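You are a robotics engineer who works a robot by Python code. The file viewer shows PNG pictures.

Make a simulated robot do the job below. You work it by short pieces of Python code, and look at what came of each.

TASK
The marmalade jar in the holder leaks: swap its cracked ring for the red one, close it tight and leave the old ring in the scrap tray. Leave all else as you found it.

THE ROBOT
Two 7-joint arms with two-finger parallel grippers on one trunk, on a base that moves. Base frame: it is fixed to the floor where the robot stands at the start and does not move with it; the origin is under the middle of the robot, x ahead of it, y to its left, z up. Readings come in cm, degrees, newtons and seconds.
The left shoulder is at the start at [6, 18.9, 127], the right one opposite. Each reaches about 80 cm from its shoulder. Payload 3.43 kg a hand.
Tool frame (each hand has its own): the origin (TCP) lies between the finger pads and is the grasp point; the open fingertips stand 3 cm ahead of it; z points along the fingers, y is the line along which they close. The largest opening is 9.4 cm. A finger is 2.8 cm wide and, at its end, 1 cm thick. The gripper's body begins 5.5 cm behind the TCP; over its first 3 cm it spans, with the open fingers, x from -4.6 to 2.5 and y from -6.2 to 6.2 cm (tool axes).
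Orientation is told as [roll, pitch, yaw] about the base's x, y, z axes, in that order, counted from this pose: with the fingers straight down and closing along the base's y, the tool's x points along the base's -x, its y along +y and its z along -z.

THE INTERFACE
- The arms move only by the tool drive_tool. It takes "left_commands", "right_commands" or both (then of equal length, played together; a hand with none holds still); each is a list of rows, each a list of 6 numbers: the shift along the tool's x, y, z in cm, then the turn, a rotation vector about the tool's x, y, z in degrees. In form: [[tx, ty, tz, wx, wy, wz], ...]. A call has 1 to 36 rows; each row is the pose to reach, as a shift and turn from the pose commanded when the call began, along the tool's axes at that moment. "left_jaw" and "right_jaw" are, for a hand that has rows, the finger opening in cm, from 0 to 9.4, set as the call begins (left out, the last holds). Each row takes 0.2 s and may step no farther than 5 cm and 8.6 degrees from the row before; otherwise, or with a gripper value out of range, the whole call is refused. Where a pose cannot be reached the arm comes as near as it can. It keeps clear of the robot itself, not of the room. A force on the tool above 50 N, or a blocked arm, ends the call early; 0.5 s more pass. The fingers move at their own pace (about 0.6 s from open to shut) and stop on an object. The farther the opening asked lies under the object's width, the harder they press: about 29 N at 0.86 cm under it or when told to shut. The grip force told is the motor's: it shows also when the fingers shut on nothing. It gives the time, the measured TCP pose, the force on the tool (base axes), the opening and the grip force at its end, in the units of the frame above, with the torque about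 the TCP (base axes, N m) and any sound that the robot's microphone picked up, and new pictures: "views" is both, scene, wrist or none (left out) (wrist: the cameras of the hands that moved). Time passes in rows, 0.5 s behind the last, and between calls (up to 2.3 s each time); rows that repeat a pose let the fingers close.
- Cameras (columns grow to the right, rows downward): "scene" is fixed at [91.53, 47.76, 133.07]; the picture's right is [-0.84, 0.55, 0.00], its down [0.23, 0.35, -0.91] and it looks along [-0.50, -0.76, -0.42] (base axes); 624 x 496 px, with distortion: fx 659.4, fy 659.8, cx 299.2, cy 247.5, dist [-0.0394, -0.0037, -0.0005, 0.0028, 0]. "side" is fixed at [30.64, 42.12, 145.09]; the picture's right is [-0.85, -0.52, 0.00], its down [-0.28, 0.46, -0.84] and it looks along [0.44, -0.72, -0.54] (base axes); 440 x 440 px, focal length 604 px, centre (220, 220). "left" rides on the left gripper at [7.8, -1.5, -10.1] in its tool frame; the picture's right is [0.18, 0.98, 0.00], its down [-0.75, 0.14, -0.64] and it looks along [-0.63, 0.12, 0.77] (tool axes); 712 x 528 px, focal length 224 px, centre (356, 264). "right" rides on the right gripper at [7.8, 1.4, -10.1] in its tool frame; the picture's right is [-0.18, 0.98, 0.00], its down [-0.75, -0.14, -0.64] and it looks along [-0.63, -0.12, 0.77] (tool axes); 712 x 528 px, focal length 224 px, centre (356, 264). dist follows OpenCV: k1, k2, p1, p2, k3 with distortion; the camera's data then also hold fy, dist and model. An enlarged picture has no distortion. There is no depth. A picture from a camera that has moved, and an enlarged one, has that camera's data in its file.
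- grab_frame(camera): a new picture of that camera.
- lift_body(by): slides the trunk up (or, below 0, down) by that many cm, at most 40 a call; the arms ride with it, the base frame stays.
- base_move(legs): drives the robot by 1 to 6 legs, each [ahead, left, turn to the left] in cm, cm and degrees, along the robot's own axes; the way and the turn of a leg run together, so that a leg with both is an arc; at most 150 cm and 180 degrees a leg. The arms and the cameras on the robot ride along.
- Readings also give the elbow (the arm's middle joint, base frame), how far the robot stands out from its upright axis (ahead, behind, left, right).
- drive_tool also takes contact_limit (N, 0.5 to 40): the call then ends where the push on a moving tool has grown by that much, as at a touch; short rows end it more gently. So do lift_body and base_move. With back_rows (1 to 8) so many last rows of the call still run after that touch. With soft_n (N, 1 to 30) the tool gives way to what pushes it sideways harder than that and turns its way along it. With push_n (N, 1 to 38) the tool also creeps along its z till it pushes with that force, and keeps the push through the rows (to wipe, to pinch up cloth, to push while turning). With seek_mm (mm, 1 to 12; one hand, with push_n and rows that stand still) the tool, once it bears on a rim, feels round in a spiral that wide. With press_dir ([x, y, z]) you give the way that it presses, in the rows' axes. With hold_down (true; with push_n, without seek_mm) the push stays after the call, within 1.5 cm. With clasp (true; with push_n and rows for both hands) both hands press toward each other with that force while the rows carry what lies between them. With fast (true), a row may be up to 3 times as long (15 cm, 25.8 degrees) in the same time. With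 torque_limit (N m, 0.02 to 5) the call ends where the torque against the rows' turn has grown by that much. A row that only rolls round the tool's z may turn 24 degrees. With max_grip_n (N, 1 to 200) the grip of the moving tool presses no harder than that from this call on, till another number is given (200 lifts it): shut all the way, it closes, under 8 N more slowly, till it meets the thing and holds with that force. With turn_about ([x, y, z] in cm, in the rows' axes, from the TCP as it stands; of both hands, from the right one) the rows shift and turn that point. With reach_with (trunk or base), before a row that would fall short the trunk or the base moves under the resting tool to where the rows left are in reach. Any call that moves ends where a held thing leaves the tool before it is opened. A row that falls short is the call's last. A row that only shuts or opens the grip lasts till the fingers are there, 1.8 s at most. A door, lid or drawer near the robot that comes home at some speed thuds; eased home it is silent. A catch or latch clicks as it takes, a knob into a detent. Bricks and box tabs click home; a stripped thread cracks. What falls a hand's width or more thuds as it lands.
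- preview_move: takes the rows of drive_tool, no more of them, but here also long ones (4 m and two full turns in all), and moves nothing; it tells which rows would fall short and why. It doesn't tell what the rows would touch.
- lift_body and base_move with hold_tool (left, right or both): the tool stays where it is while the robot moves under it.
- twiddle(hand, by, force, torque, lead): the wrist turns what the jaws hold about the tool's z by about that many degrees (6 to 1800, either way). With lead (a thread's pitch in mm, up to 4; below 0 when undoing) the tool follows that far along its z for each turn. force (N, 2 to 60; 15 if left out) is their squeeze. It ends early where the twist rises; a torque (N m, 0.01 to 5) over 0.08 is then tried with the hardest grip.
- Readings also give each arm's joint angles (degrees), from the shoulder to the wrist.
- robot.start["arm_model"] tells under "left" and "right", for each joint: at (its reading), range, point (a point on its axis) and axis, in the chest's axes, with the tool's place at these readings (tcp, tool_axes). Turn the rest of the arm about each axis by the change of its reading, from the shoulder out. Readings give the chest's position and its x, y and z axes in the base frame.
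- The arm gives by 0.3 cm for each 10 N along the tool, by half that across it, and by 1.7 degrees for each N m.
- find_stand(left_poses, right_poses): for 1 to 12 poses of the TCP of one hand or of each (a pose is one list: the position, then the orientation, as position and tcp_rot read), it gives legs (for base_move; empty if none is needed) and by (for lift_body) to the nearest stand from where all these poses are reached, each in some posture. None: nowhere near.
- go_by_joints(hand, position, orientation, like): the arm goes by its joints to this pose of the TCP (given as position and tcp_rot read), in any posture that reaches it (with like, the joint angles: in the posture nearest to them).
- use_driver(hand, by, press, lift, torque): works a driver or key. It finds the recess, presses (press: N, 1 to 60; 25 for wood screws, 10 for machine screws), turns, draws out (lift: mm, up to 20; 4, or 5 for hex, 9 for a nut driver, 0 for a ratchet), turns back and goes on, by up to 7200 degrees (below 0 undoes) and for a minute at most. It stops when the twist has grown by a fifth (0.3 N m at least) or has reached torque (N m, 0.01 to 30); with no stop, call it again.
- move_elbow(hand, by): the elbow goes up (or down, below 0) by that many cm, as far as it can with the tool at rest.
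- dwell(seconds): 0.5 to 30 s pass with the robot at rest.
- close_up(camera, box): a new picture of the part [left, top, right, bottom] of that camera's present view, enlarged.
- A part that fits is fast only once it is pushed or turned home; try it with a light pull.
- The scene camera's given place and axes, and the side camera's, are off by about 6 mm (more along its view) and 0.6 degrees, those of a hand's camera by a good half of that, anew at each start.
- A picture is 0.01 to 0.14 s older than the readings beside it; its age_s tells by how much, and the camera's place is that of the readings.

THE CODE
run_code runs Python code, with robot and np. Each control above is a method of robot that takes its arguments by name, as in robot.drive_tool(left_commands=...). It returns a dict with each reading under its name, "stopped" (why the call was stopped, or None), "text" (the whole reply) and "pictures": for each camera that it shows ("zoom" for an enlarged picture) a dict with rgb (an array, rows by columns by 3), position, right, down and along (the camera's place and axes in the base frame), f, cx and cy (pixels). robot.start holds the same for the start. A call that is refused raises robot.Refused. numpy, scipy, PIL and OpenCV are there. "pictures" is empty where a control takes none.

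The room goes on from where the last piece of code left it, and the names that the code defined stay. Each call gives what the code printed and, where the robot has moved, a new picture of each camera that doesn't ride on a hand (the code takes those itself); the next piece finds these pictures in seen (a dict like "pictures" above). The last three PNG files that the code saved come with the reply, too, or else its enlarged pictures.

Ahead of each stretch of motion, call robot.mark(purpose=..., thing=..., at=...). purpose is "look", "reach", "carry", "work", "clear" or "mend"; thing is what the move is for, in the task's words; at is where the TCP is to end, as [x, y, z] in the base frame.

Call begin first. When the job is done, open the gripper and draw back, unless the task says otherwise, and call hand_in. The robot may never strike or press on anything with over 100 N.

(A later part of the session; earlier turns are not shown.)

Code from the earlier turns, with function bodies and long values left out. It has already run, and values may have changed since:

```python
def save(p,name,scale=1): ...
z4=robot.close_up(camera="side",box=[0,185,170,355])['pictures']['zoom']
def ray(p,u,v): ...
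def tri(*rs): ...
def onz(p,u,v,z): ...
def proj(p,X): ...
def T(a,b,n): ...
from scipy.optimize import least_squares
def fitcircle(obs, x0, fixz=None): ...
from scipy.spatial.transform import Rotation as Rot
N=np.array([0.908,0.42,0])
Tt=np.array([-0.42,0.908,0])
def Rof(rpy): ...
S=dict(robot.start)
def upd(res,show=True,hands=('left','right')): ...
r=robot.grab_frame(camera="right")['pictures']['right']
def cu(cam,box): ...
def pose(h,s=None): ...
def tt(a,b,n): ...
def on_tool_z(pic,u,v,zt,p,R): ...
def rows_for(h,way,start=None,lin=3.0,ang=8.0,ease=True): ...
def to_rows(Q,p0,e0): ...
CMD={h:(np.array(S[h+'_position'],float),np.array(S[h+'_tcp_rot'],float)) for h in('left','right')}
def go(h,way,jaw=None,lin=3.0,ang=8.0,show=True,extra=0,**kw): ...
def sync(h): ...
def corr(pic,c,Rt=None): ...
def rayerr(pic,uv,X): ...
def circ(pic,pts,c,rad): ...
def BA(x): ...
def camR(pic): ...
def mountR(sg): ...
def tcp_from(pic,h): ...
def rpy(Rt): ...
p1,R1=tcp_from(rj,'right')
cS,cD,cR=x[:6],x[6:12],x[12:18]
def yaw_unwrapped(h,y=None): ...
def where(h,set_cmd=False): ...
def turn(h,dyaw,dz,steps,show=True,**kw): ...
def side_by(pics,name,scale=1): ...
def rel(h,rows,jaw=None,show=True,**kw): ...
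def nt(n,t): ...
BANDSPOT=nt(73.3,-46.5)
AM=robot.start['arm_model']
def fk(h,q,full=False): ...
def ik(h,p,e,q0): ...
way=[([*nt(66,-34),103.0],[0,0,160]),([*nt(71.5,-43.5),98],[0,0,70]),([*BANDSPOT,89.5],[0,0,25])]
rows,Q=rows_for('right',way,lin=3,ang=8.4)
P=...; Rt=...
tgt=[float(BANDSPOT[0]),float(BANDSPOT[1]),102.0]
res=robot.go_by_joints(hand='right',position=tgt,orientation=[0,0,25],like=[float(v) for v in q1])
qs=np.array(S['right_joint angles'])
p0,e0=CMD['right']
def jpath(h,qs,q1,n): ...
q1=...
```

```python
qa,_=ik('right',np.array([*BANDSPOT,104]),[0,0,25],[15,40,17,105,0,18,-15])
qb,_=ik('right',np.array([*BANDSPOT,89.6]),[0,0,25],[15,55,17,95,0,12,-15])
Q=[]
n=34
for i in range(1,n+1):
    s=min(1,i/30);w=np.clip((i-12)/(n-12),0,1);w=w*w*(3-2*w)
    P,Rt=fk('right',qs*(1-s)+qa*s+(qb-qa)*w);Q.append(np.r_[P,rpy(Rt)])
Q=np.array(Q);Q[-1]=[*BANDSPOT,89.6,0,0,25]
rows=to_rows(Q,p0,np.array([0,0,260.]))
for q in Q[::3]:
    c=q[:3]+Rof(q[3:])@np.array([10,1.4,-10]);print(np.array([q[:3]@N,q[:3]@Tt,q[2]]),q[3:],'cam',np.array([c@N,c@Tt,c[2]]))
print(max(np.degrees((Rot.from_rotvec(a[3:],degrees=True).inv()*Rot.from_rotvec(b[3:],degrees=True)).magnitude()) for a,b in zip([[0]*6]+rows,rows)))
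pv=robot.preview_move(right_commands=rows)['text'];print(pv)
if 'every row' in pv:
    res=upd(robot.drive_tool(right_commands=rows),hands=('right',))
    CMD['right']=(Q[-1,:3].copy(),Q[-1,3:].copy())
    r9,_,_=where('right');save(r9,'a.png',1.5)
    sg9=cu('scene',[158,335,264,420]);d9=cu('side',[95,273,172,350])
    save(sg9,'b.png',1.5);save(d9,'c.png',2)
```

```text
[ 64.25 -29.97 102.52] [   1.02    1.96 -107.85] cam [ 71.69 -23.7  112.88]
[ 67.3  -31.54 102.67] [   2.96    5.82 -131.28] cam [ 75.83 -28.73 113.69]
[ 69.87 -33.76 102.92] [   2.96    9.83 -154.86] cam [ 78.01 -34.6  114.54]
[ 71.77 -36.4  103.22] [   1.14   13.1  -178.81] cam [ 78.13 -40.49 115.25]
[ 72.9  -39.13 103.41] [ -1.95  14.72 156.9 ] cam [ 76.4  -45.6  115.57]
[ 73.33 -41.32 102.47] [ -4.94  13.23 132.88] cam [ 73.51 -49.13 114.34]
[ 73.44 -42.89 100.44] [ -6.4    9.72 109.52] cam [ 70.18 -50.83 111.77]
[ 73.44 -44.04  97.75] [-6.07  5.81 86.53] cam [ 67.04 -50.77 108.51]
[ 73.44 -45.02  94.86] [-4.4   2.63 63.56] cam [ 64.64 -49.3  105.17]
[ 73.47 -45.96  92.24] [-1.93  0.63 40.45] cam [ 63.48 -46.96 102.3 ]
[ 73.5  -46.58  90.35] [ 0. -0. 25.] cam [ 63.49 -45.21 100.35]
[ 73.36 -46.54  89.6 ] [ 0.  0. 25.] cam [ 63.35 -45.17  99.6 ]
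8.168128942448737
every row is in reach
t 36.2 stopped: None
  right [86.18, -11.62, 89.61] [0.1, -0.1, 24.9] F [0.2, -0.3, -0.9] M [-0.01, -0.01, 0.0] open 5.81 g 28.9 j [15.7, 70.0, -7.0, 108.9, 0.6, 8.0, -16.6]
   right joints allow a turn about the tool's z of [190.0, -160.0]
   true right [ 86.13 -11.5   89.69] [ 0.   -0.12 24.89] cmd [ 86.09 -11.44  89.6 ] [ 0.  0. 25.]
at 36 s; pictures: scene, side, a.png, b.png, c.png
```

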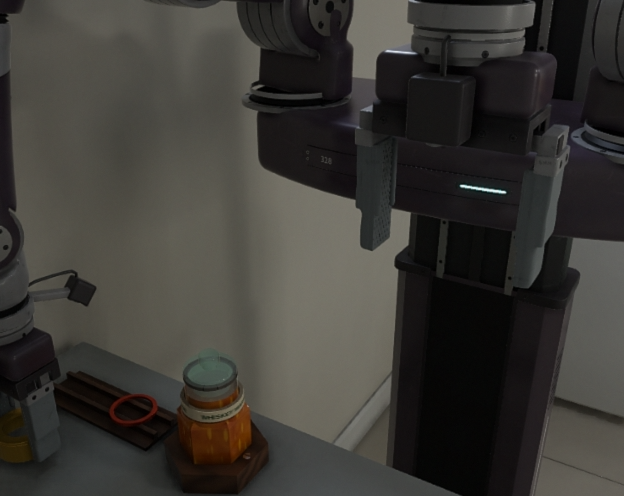

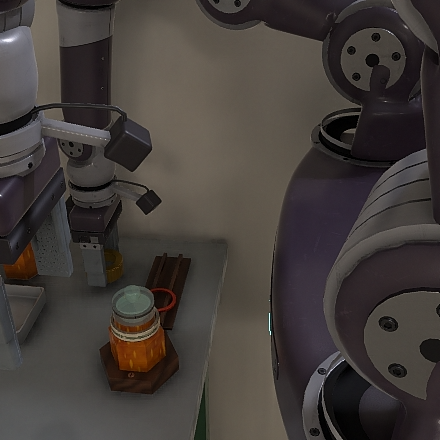

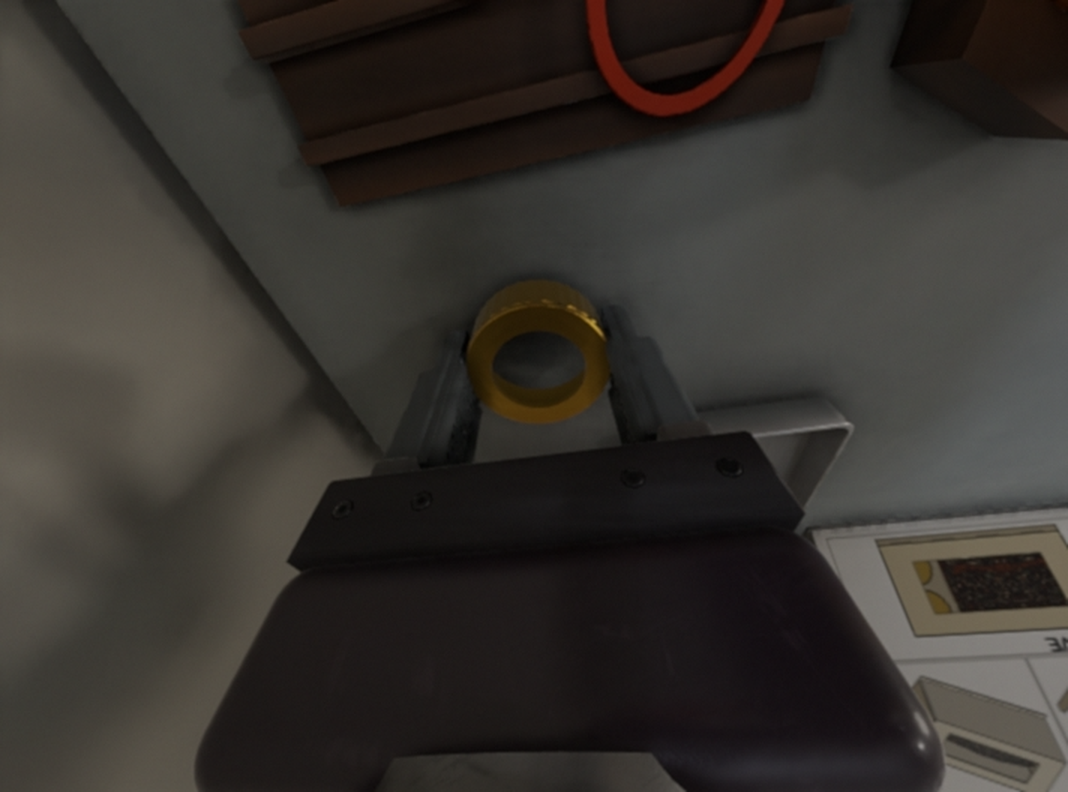

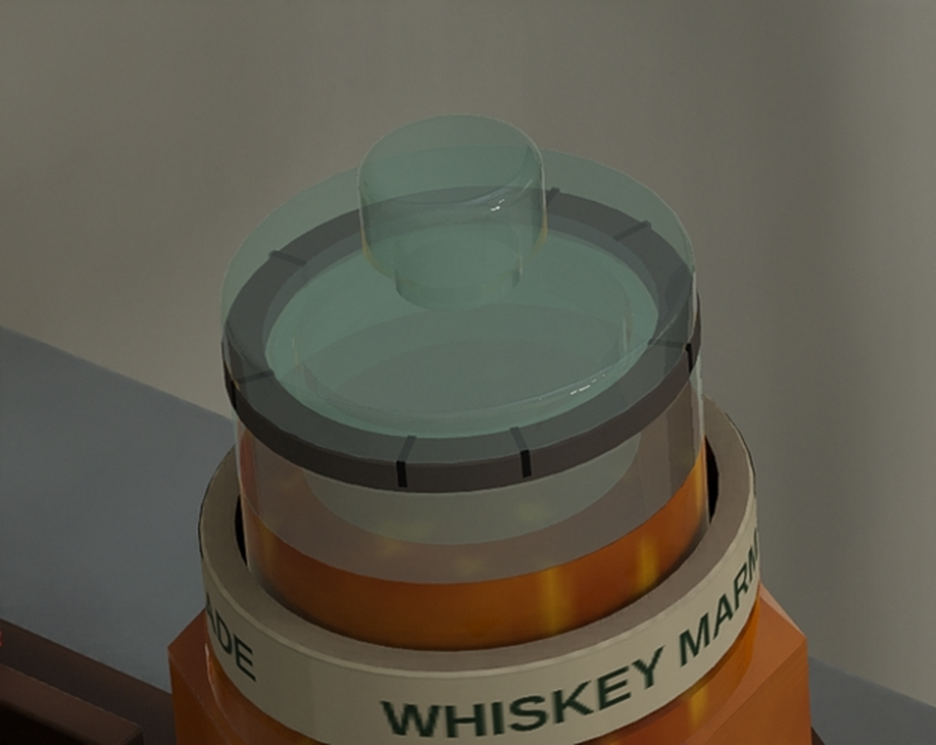

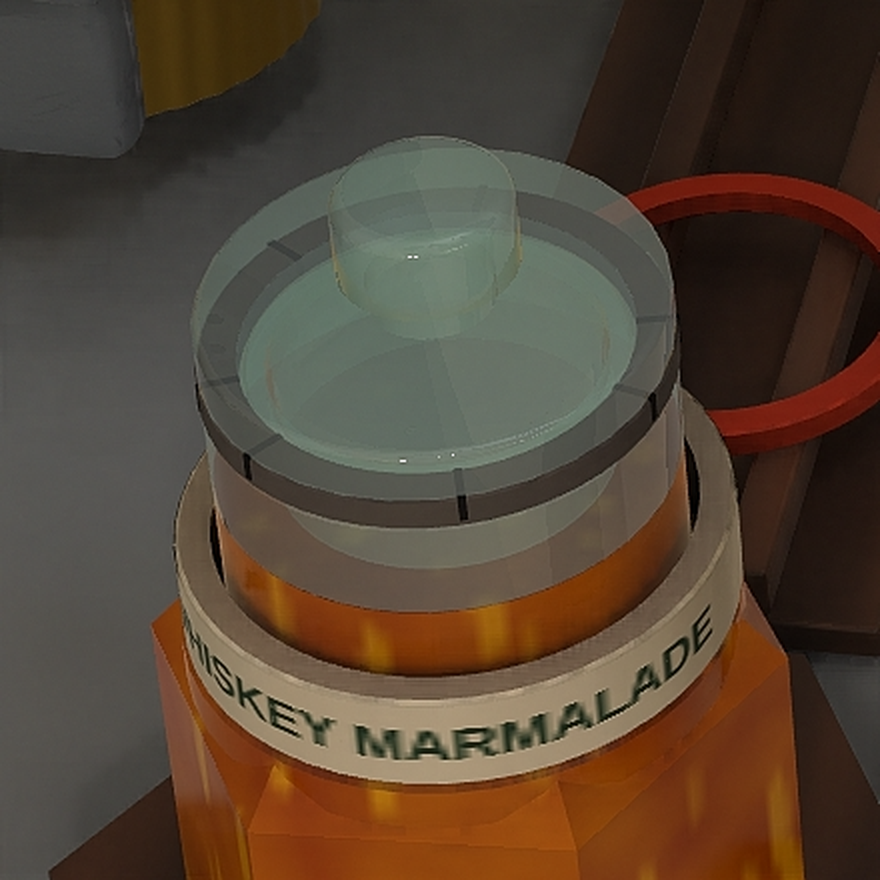

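```python
zs=[0.5,0.9,1.15]+list(np.arange(1.27,2.5,0.1))
res=upd(robot.drive_tool(right_commands=[[0,0,float(z),0,0,0] for z in zs],contact_limit=2.5),hands=('right',))
_,pB,eB=where('right',True);BAND_READ=np.array(S['right_position'])
gB=cu('right',[276,180,436,299])
A_,B_=corr(sg9,cS),corr(d9,cD)
# cracks seen in both fixed cameras: outer bottom / outer top
for a,b,n in [((402,488),(199,407),'crack1 bottom?'),((526,476),(248,478),'crack2 bottom'),((525,451),(246,454),'crack2 top'),((690,368),(463,520),'crack3 bottom'),((688,345),(461,496),'crack3 top'),((648,224),(654,396),'crack4 top'),((271,253),(270,242),'crack top far')]:
    print(n,*tri(ray(A_,a[0]/1.5,a[1]/1.5),ray(B_,b[0]/2,b[1]/2)))
ringS=np.array([(232,400),(270,447),(340,481),(430,492),(526,477),(600,448),(660,404),(695,355)])/1.5
ringD=np.array([(201,410),(248,479),(320,516),(400,527),(463,521),(560,492),(654,419),(678,370)])/2
print('ring bottom',fitcircle([(A_,ringS),(B_,ringD)],[70,0,95.5,2.6]))
print('knob top',tri(ray(A_,452/1.5,160/1.5),ray(B_,422/2,192/2)))
print('knob head bottom',fitcircle([(A_,np.array([(363,243),(395,280),(450,292),(520,270),(548,228)])/1.5),(B_,np.array([(335,275),(365,306),(420,318),(497,292),(522,250)])/2)],[70,0,97,1]))
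print('stem bottom',fitcircle([(A_,np.array([(396,285),(420,303),(455,308),(500,298),(523,275)])/1.5),(B_,np.array([(368,308),(395,333),(430,338),(475,326),(497,298)])/2)],[70,0,96.5,.7]))
print('plug bottom',fitcircle([(A_,np.array([(310,480),(360,525),(450,545),(550,528),(610,492),(636,450)])/1.5),(B_,np.array([(295,515),(350,555),(430,568),(520,552),(590,507),(612,470)])/2)],[70,0,94.5,1.9]))
```

```text
t 38.2 stopped: stopped in row 8 (right hand): the force on the tool changed by as much as was asked; the commanded pose now lies on the row's line, as far along as the tool got
  right [86.23, -11.59, 88.29] [0.1, 0.0, 25.0] F [0.1, 0.1, -0.1] M [-0.01, 0.01, 0.01] open 5.81 g 28.9 j [15.6, 72.2, -6.5, 106.9, 0.6, 7.3, -16.6]
   right joints allow a turn about the tool's z of [190.0, -160.0]
   stopped in row 8 (right hand) the force on the tool changed by as much as was asked; the commanded pose now lies on the row's line, as far along as the tool got
   true right [ 86.06 -11.52  88.16] [ 0.09 -0.01 25.  ] cmd [ 86.09 -11.44  89.6 ] [ 0.  0. 25.]
crack1 bottom? [71.55  1.86 95.7 ] [0.008978008550384942, 0.008978008550391187]
crack2 bottom [70.39  2.43 95.71] [0.0009423660332268151, 0.0009423660332401816]
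crack2 top [70.38  2.43 96.03] [0.009287637407324923, 0.009287637407330197]
crack3 bottom [68.08  1.75 95.72] [0.0072891824144093115, 0.0072891824143899156]
crack3 top [68.09  1.74 96.03] [0.017581560432934743, 0.017581560432946244]
crack4 top [67.36 -0.57 95.99] [0.03812965211255243, 0.03812965211255313]
crack top far [71.8   0.08 97.22] [0.47844255050177825, 0.4784425505017944]
ring bottom (array([69.9 , -0.1 , 95.66,  2.55]), np.float64(0.03309147583519323))
knob top (array([69.85, -0.04, 98.07]), [0.010613595645904798, 0.0106135956458861])
knob head bottom (array([69.89, -0.07, 97.1 ,  0.97]), np.float64(0.0683781092225002))
stem bottom (array([69.86, -0.06, 96.63,  0.69]), np.float64(0.027653697074675687))
plug bottom (array([69.86, -0.07, 94.39,  1.81]), np.float64(0.03899018305268753))
at 38 s; pictures: scene, side, 108_zoom.png
```

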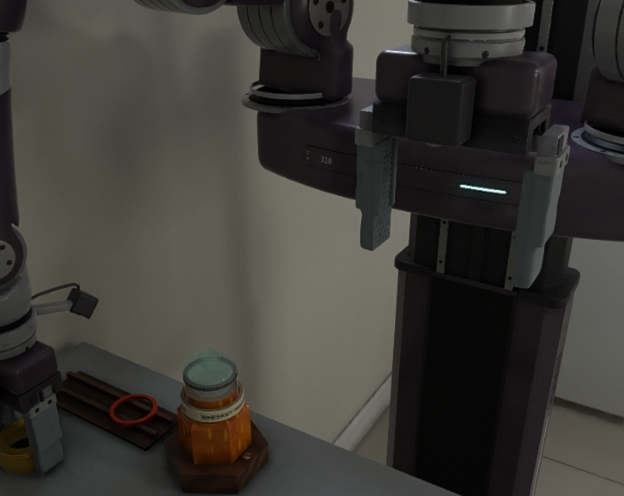

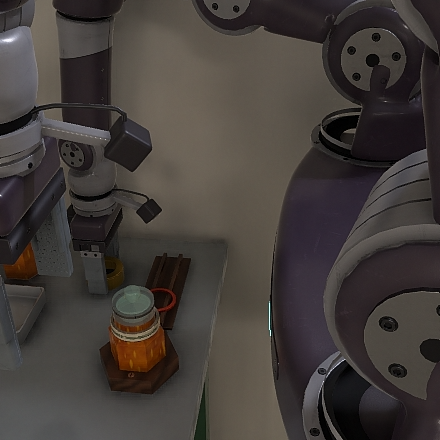

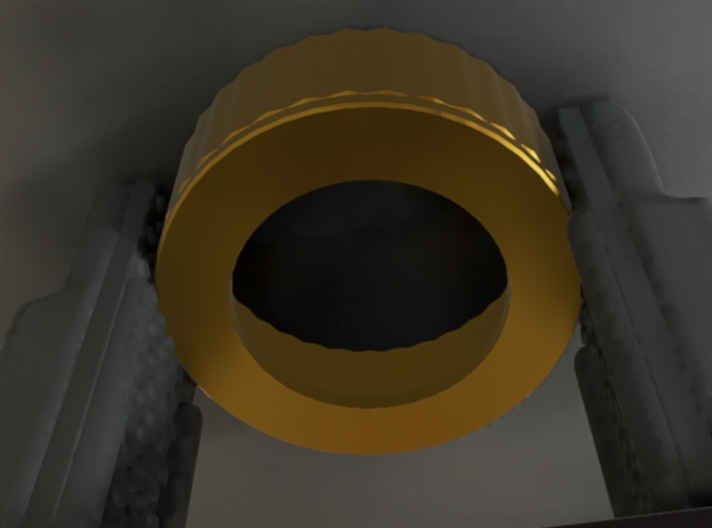

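```python
BANDPOSE=np.array([86.12,-11.53,88.22])
CMD['right']=(BANDPOSE.copy(),np.array([0,0,25.]))
robot.mark(purpose="clear",thing="screw band",at=[86.1,-11.5,97.0])
res=rel('right',[[0,0,-z,0,0,0] for z in (0,0,0.8,2.8,5.5,7.8,8.8)],jaw=7.2)
r10,_,_=where('right');save(r10,'a.png',1.5)
gB2=cu('right',[276,130,436,249]);rr2=cu('right',[330,20,490,139])
_,pl,el=where('left',True)
CMD['left']=((pl+np.array(S['left_position']))/2,(el+np.array(S['left_tcp_rot']))/2)
robot.mark(purpose="reach",thing="glass lid of the marmalade jar",at=[69.87,-0.06,100.1])
res=go('left',[([68.9,2.5,106.5],[0,0,10]),([69.87,-0.06,102.3],[0,0,5]),([69.87,-0.06,100.15],[0,0,5])],jaw=4.0,lin=3.0)
l10,_,_=where('left')
lk=cu('left',[276,170,436,289]);save(lk,'b.png',1.4)
sg10=cu('scene',[158,325,264,410]);d10=cu('side',[95,263,172,340]);side_by([sg10,d10],'c.png',1.4)
```

```text
t 40.3 stopped: None
  right [86.27, -11.46, 97.06] [0.1, -0.1, 25.0] F [-1.6, 0.2, 0.0] M [-0.01, 0.01, 0.01] open 7.16 g 0.0 j [15.6, 57.8, -7.7, 115.5, 0.3, 14.2, -16.4]
   right joints allow a turn about the tool's z of [190.0, -150.0]
   true right [ 86.1  -11.61  96.96] [ 0.18  0.02 24.93] cmd [ 86.12 -11.53  97.02] [ 0.  0. 25.]
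   true left [ 61.47  20.42 116.67] [-0.03  0.06 24.55] cmd [ 61.4   20.63 116.77] [-0.1  0.2 24.4]
t 43.6 stopped: None
  left [69.92, 0.05, 100.09] [0.0, -0.1, 5.2] F [-0.1, -0.2, 0.4] M [-0.02, 0.01, 0.01] open 4.04 g 0.1 j [-49.2, 38.0, 24.5, 92.0, -0.3, 25.3, 30.1]
   left joints allow a turn about the tool's z of [200.0, -140.0]
   true left [ 69.74  -0.01 100.17] [ 0.08 -0.13  5.21] cmd [ 69.87  -0.06 100.15] [0. 0. 5.]
at 44 s; pictures: scene, side, a.png, b.png, c.png
```

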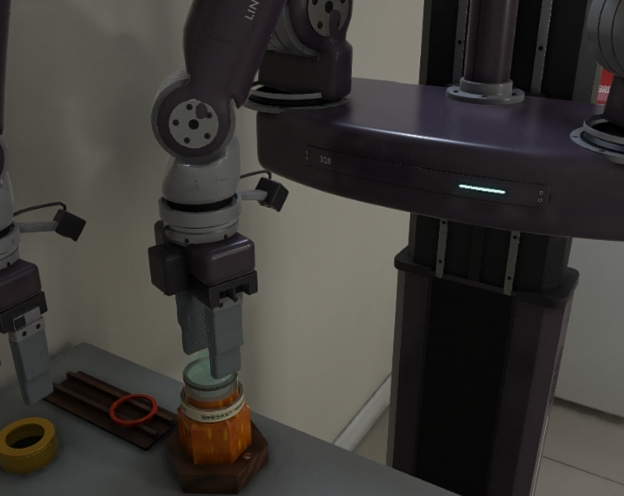

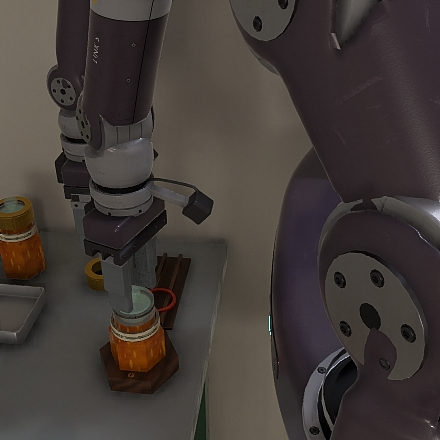

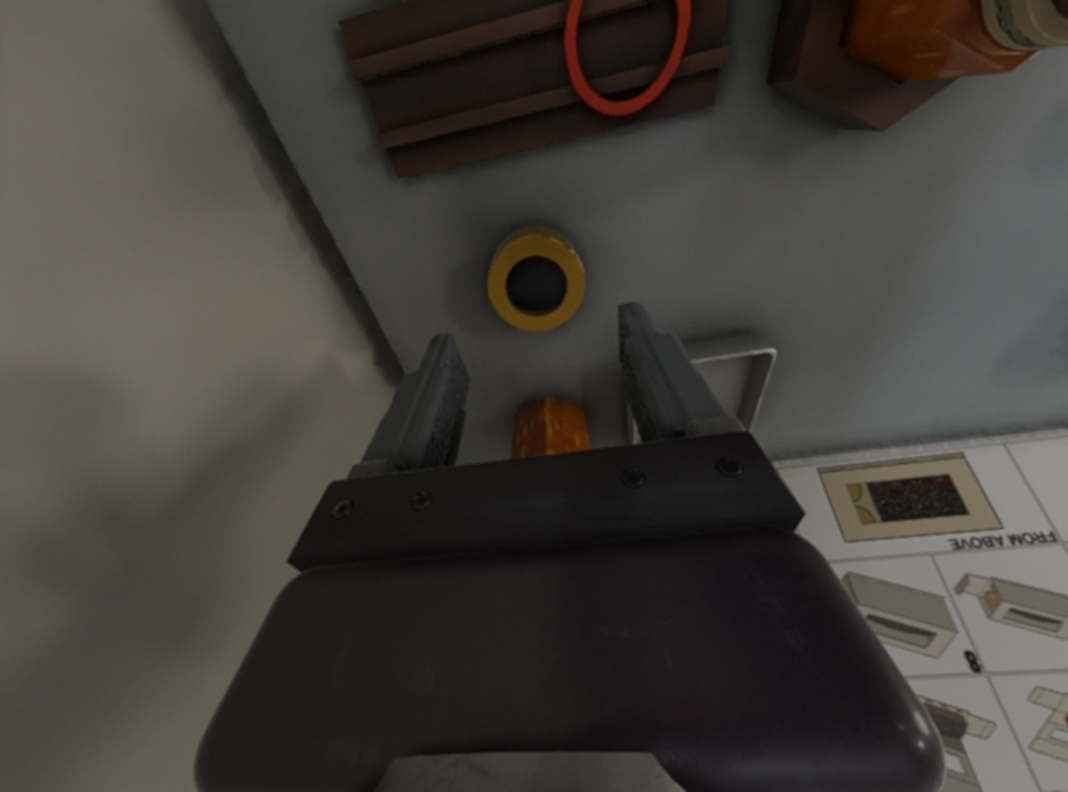

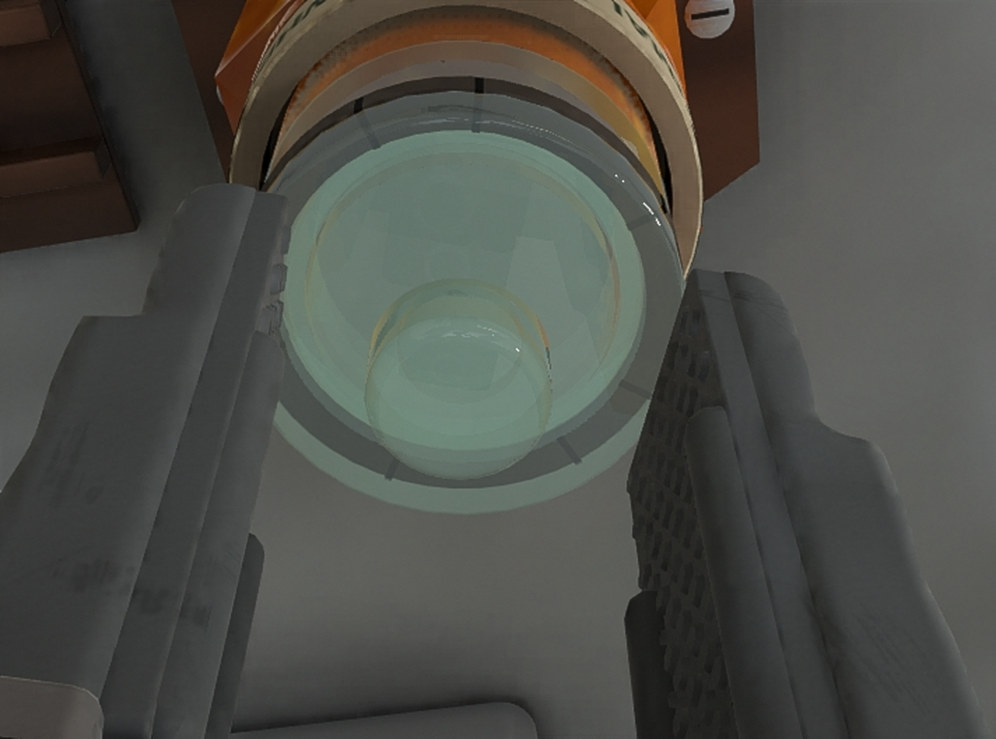

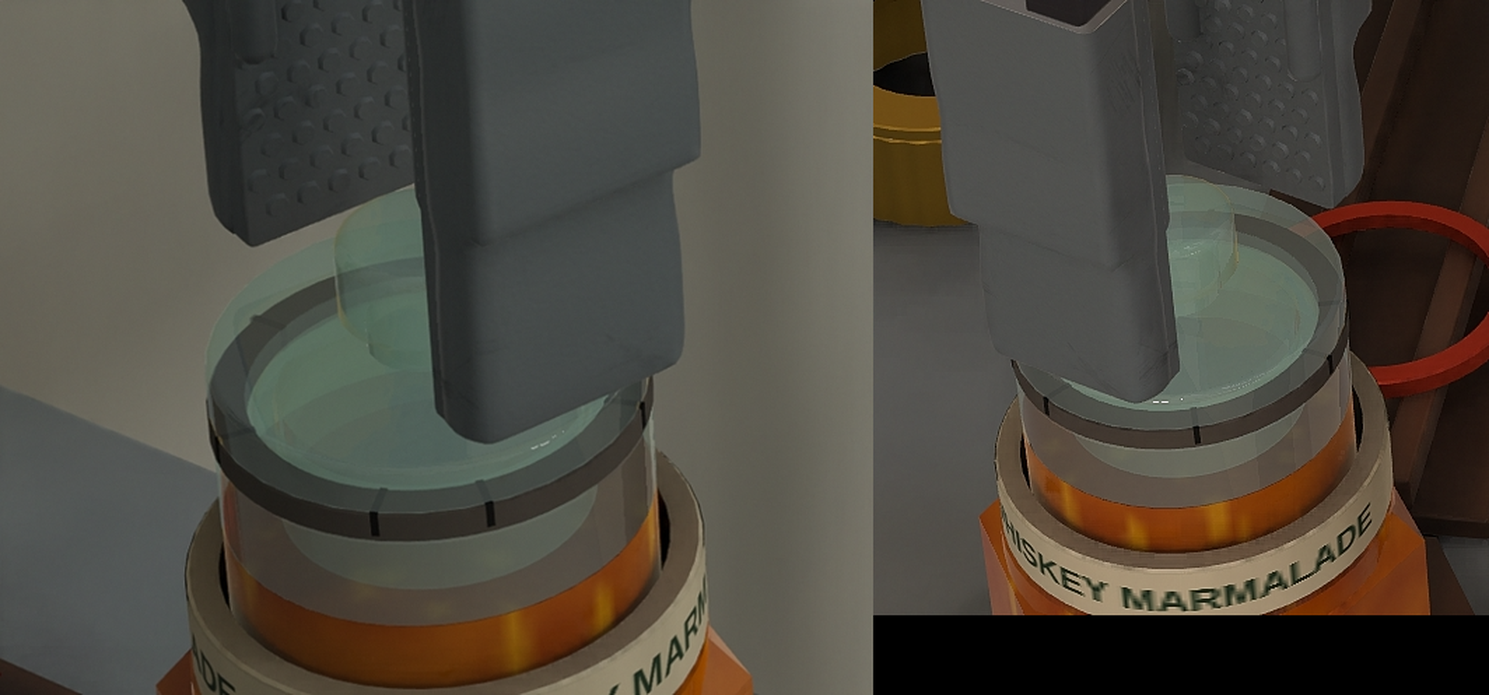

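```python
def fit_tcp(obs,e,p0):
    Rt=Rof(e)
    f=lambda p:np.concatenate([rayerr(pic,uv,p+Rt@np.array(X)) for pic,uv,X in obs])
    s=least_squares(f,p0);return s.x,np.abs(s.fun).max()
A_,B_=corr(sg10,cS),corr(d10,cD);w=2.02
k=1.4
print(fit_tcp([(A_,(251/k,246/k),(-1.38,-w,3)),(A_,(436/k,412/k),(-1.38,w,3)),(B_,(459.4/k,208/k),(1.38,-w,3)),(B_,(309/k,158/k),(-1.38,-w,3)),(B_,(305.4/k,373/k),(1.38,w,3))],[0,0,5.2],[70,0,100]))
pL,RL=tcp_from(lk,'left')
for uv in [(288,195),(692,268),(627,487)]: print('tip',on_tool_z(lk,uv[0]/k,uv[1]/k,3,pL,RL))
for uv in [(365,400),(552,400),(458,478),(458,400)]: print('knob',on_tool_z(lk,uv[0]/k,uv[1]/k,2.2,pL,RL))
zc=corr(z4,cD);rc=corr(r,cR,R1)
P=onz(zc,30,58,96.88);print('jar2',P,P@N,P@Tt)
for uv in [(473,395),(549,381),(559,438),(493,445)]:
    P=onz(rc,uv[0]/1.5,uv[1]/1.5,87.0);print('tray',P,P@N,P@Tt)
for uv in [(114,264),(45,383)]:
    P=onz(zc,*uv,87.0);print('tray side',P,P@N,P@Tt)
print(tri(ray(zc,45,383),ray(corr(r10,cR,tcp_from(r10,'right')[1]),775/1.5,349/1.5),ray(rc,549/1.5,381/1.5)))
```

```text
(array([ 69.63,   0.02, 100.31]), np.float64(0.06587014859737228))
tip [ 1.6  -2.44  3.  ]
tip [1.57 1.73 3.  ]
tip [-1.26  1.74  3.  ]
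knob [-0.12 -1.4   2.2 ]
knob [0.23 0.51 2.2 ]
knob [-0.93 -0.28  2.2 ]
knob [ 0.05 -0.45  2.2 ]
jar2 [97.96 -6.39 96.88] 86.26568758276518 -46.948983813727246
tray [90.45 -3.02 87.  ] 80.86670939776569 -40.72889794721372
tray [85.93  5.64 87.  ] 80.3904381947448 -30.964473479190044
tray [95.25  9.73 87.  ] 90.57604306488928 -31.173040173546525
tray [99.06  0.99 87.  ] 90.36051350259898 -40.706259744748685
tray side [90.37 -3.47 87.  ] 80.59499439760182 -41.10549967473941
tray side [86.27  5.43 87.  ] 80.6149621445816 -31.306357206607316
(array([86.16,  5.55, 86.98]), [0.12308288751285913, 0.12289945443415043, 0.2172851486476729])
at 44 s; pictures: none, as the robot has not moved
```

```python
res=rel('left',[[-0.2,-0.1,0.42,0,0,0]]*5,jaw=0,max_grip_n=16)
lk1=cu('left',[276,170,436,289]);sg11=cu('scene',[158,325,264,410]);d11=cu('side',[95,263,172,340])
LID_READ=np.array(S['left_position']);_,LID_CAM,_=where('left');LID_CMD=CMD['left'][0].copy()
if 1.5<S['left_opening']<2.2:
    robot.mark(purpose="carry",thing="glass lid",at=[63.0,17.0,106.0])
    res=rel('left',[[0,0,-z,0,0,0] for z in (0.15,0.35,0.7,1.2,1.7,2.2,2.7,3.2)],contact_limit=4)
    lk2=cu('left',[276,170,436,289]);sg12=cu('scene',[158,325,264,410]);d12=cu('side',[95,263,172,340])
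    side_by([lk1,lk2],'a.png');side_by([sg11,d11],'b.png',1.2);side_by([sg12,d12],'c.png',1.4)
```

```text
t 44.8 stopped: None
  left [69.99, 0.02, 99.81] [0.0, -0.1, 5.2] F [1.0, -0.8, 0.3] M [-0.04, -0.01, -0.02] open 1.89 g 10.5 j [-49.1, 38.8, 24.4, 91.2, -0.1, 25.3, 29.8]
   left_mean force [0.16, -0.05, -0.23]
   right_mean force [0.05, -0.1, -0.11]
   left joints allow a turn about the tool's z of [200.0, -140.0]
   true left [70.02 -0.06 99.79] [-0.12  0.09  5.18] cmd [70.08 -0.14 99.73] [0. 0. 5.]
t 46.7 stopped: None
  left [70.03, -0.09, 103.2] [0.0, 0.0, 5.2] F [0.6, -0.5, -0.8] M [0.0, -0.03, -0.01] open 1.86 g 14.0 j [-49.2, 34.7, 22.9, 92.9, -0.1, 29.4, 29.8]
   left joints allow a turn about the tool's z of [200.0, -140.0]
at 47 s; pictures: scene, side, a.png, b.png, c.png
```

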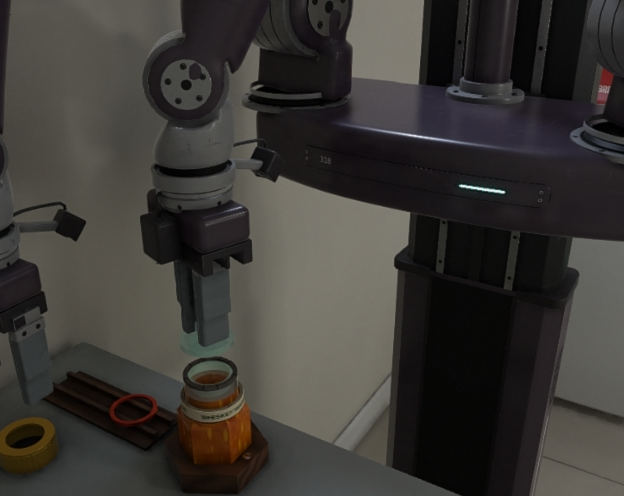

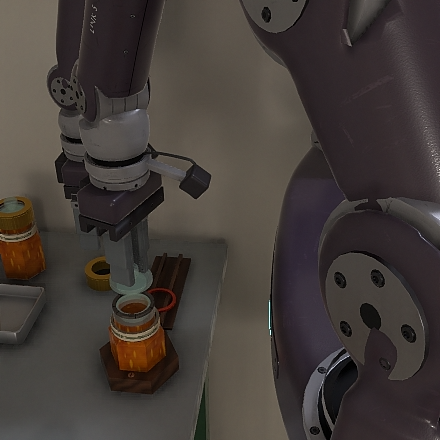

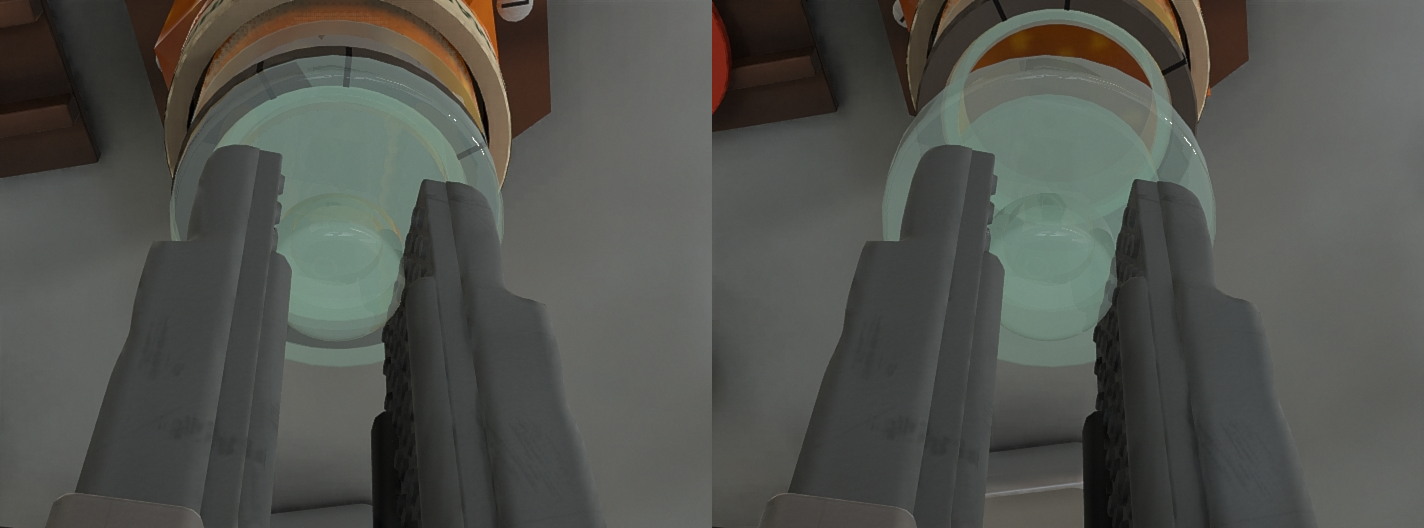

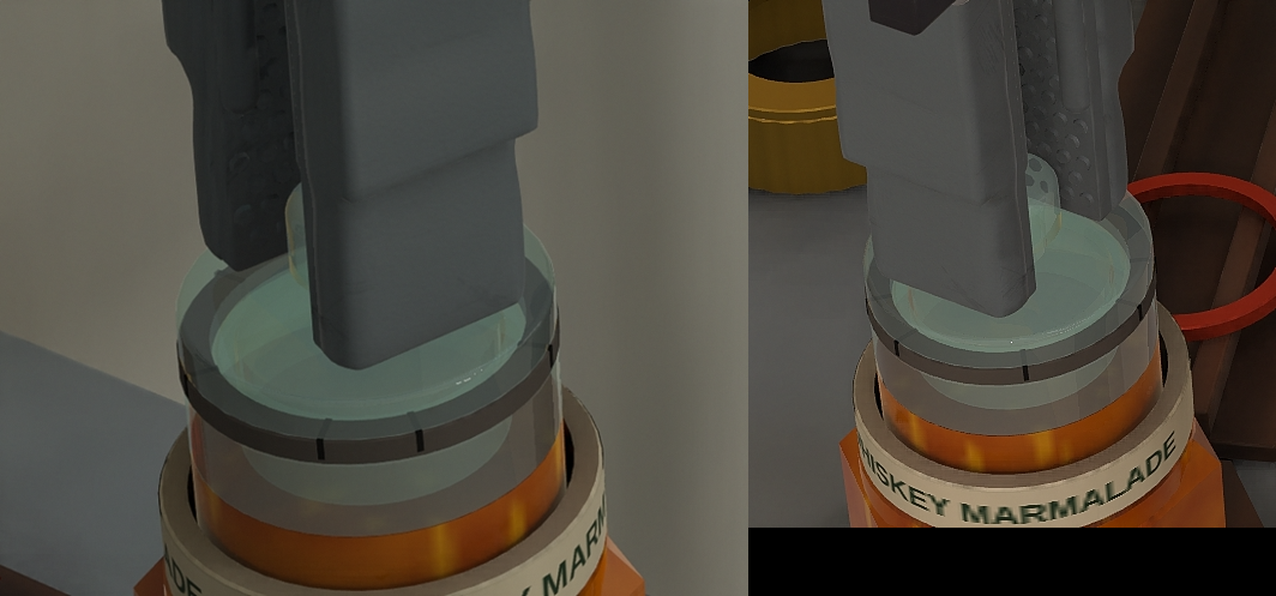

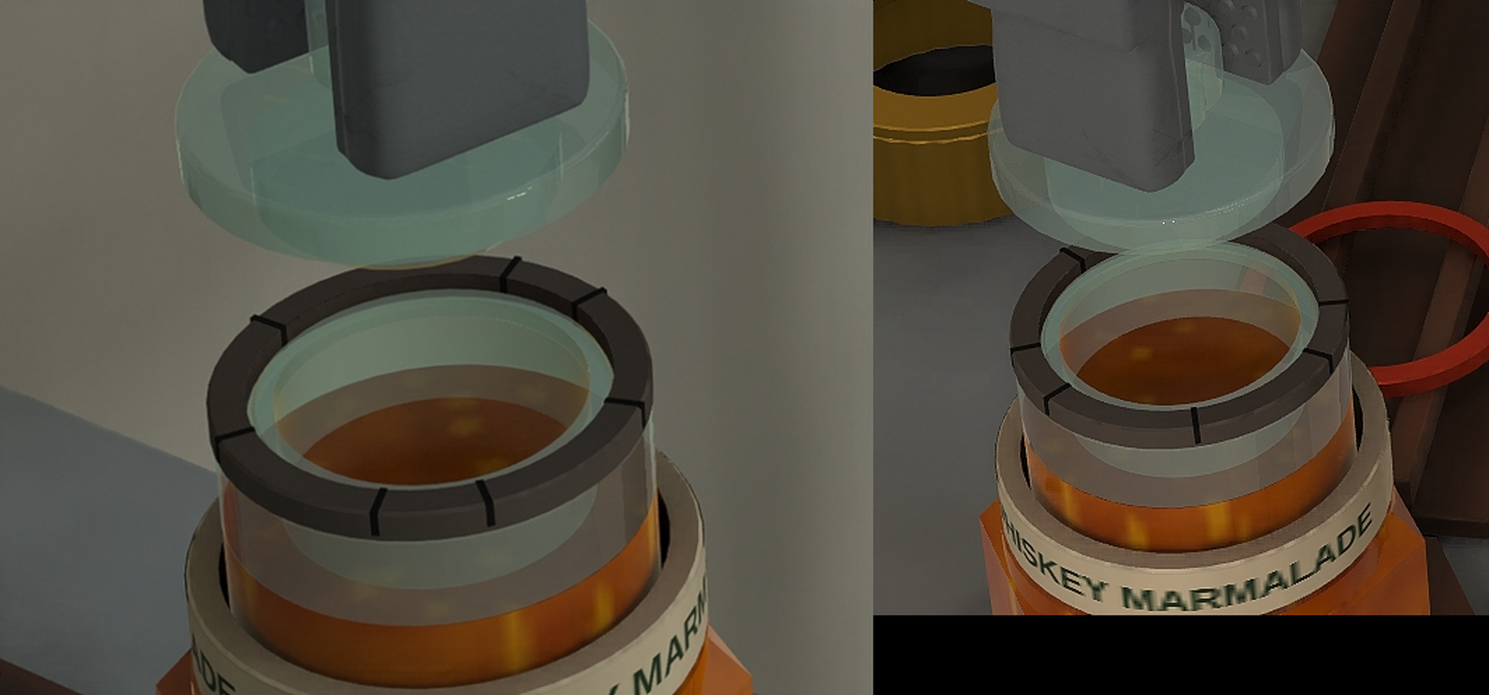

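```python
LP=nt(70,-8.5)
robot.mark(purpose="carry",thing="glass lid",at=[*map(float,LP),105.5])
res=go('left',[([69.9,2.0,104.2],[0,0,5]),([*LP,105.5],[0,0,5])],lin=3.2)
sg13=cu('scene',[158,335,264,420]);d13=cu('side',[95,273,172,350])
robot.mark(purpose="reach",thing="cracked ring",at=[69.89,-0.08,98.8])
way=[([*nt(69.5,-40),101.5],[0,0,62]),([70.3,-0.5,101.6],[0,0,106]),([69.89,-0.08,100.2],[0,0,115]),([69.89,-0.08,98.95],[0,0,115])]
rows,Q=rows_for('right',way,lin=2.8);pv=robot.preview_move(right_commands=rows)['text'];print(len(rows),pv)
if 'every row' in pv:
    res=go('right',way,jaw=6.6,lin=2.8)
    _=where('right')
    g14=cu('right',[276,160,436,279]);sg14=cu('scene',[158,335,264,420]);d14=cu('side',[90,263,180,353])
    save(g14,'a.png',1.4);save(sg14,'b.png',1.5);save(d14,'c.png',2)
```

```text
t 48.9 stopped: None
  left [66.96, 21.7, 105.65] [0.0, 0.0, 5.2] F [-0.3, -0.4, -0.2] M [-0.01, -0.02, -0.01] open 1.86 g 14.6 j [-16.4, 21.5, 27.3, 107.2, 0.0, 23.9, -2.9]
   left joints allow a turn about the tool's z of [170.0, -170.0]
12 every row is in reach
t 51.8 stopped: None
  right [70.04, -0.07, 98.98] [-0.1, -0.1, 115.1] F [0.1, 0.2, -0.2] M [0.0, -0.01, 0.02] open 6.56 g 0.2 j [-14.5, 44.0, 3.3, 135.2, -2.1, -2.6, -73.9]
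   right joints allow a turn about the tool's z of [360.0, -260.0]
   true right [69.88 -0.09 98.77] [ -0.06  -0.15 115.11] cmd [69.89 -0.08 98.95] [  0.   0. 115.]
at 52 s; pictures: scene, side, a.png, b.png, c.png
```

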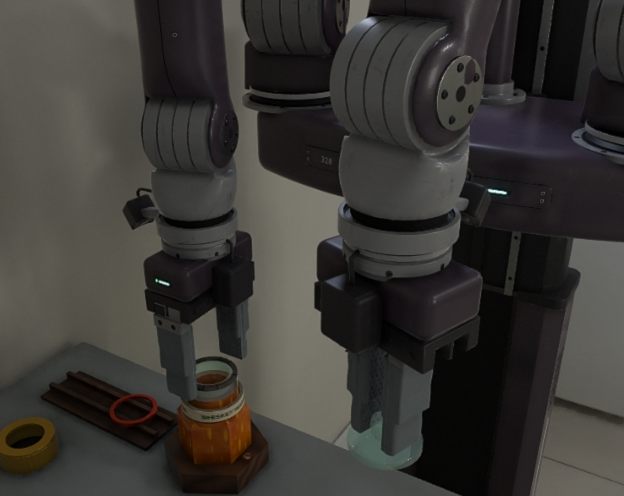

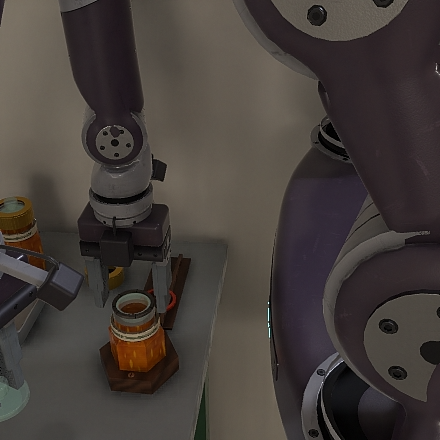

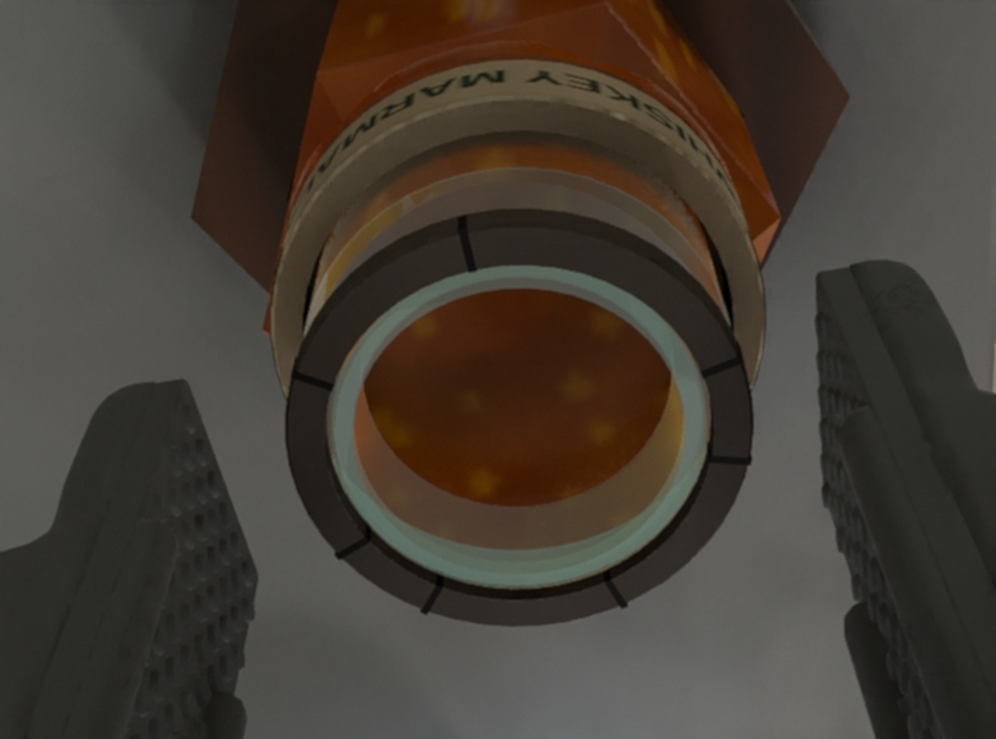

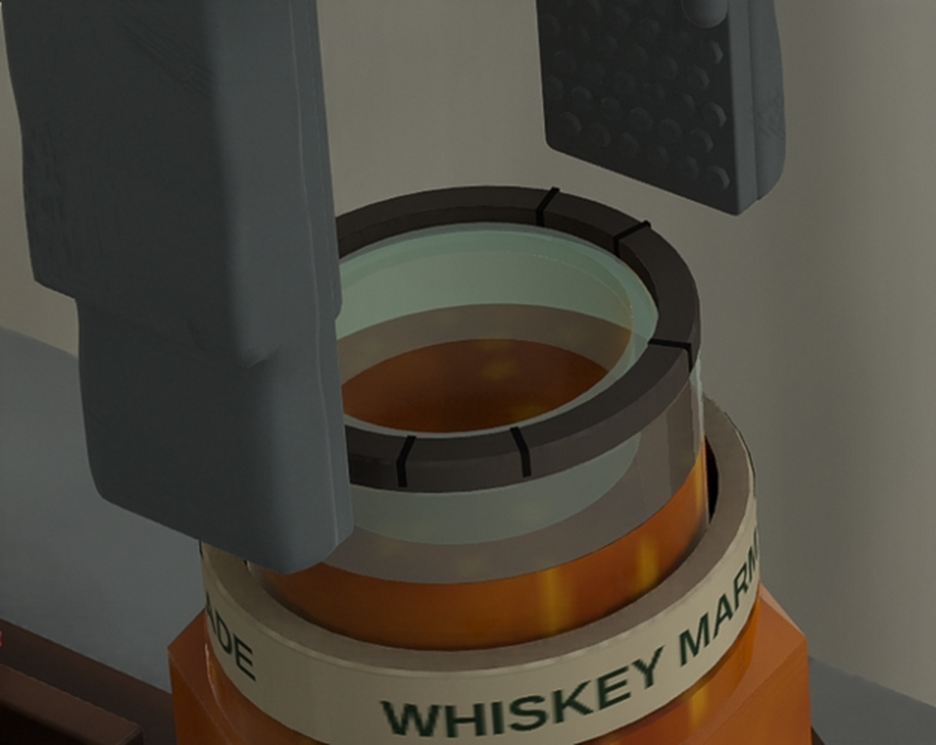

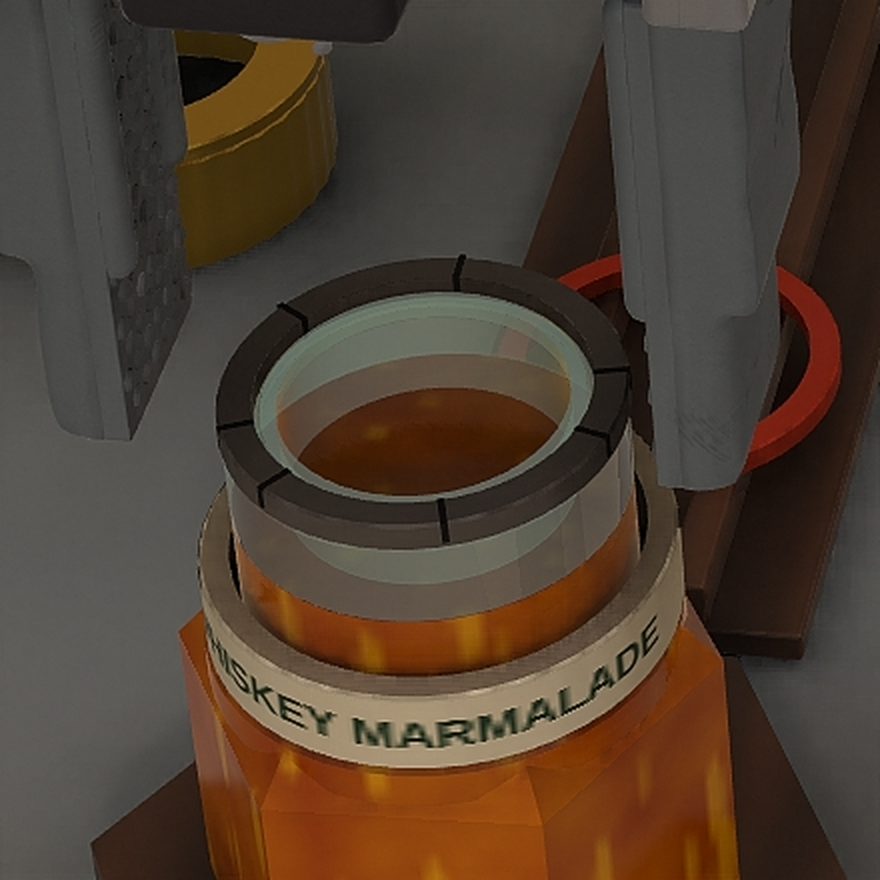

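```python
A_,B_=corr(sg14,cS),corr(d14,cD);w=3.29
print(fit_tcp([(A_,(546/1.5,148/1.5),(1.38,w,3)),(A_,(738/1.5,216/1.5),(-1.38,w,3)),(A_,(354/1.5,533/1.5),(-1.38,-w,3)),(B_,(131/2,441/2),(-1.38,-w,3)),(B_,(192/2,300/2),(1.38,-w,3)),(B_,(660/2,486/2),(-1.38,w,3))],[0,-0.1,115.1],[70,0,100]))
print(tri(ray(A_,738/1.5,216/1.5),ray(B_,660/2,486/2)),tri(ray(A_,354/1.5,533/1.5),ray(B_,131/2,441/2)))
cr=[((402,461),(219,428)),((525,451),(260,487)),((688,345),(443,520)),((648,223),(608,435)),((557,188),(628,369))]
PP=np.array([tri(ray(A_,a[0]/1.5,a[1]/1.5),ray(B_,b[0]/2,b[1]/2))[0] for a,b in cr]);print(PP)
s=least_squares(lambda x:np.hypot(*(PP[:,:2]-x[:2]).T)-x[2],[70,0,2.6]);print(s.x)
pR,RR=tcp_from(g14,'right');G=corr(g14,cR,RR)
pts=np.array([(293,376),(337,555),(424,612),(626,605),(750,460),(739,360)])/1.4
def toolcircle(G,pts,zt,pR,RR):
    X=np.array([on_tool_z(G,u,v,zt,pR,RR) for u,v in pts]);s=least_squares(lambda x:np.hypot(*(X[:,:2]-x[:2]).T)-x[2],[0,0,2.6]);return s.x,round(float(np.abs(s.fun).max()),3)
for zt in (2.7,2.8,2.9,3.0): print(zt,toolcircle(G,pts,zt,pR,RR))
for uv in [(186,379),(259,578),(816,272)]: print(on_tool_z(G,uv[0]/1.4,uv[1]/1.4,3,pR,RR))
lip=np.array([(331,425),(370,330),(440,280),(520,265),(610,284),(680,343),(708,425),(675,510),(600,570),(520,586),(430,568),(360,508)])/1.4
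for zt in (2.9,3.0,3.1): print('lip',zt,toolcircle(G,lip,zt,pR,RR))
save(sg13,'a.png',1.5);save(d13,'b.png',2)
```

```text
(array([69.96, -0.12, 98.87]), np.float64(0.055048614235526414))
(array([66.37, -0.31, 95.86]), [0.036421018510395704, 0.03642101851038783]) (array([72.38,  2.51, 95.89]), [0.0035569821940298362, 0.003556982194044177])
[[71.52  1.85 96.02]
 [70.38  2.42 96.03]
 [68.1   1.74 96.04]
 [67.36 -0.57 96.01]
 [67.9  -1.69 96.03]]
[69.87 -0.08  2.55]
2.7 (array([0.05, 0.02, 2.5 ]), 0.01)
2.8 (array([-0.01,  0.01,  2.52]), 0.011)
2.9 (array([-0.07, -0.01,  2.54]), 0.011)
3.0 (array([-0.13, -0.02,  2.56]), 0.011)
[ 1.34 -3.34  3.  ]
[-1.36 -3.35  3.  ]
[1.38 3.28 3.  ]
lip 2.9 (array([0.05, 0.02, 2.02]), 0.026)
lip 3.0 (array([-0.01,  0.01,  2.03]), 0.026)
lip 3.1 (array([-0.07,  0.  ,  2.05]), 0.027)
at 52 s; pictures: a.png, b.png
```

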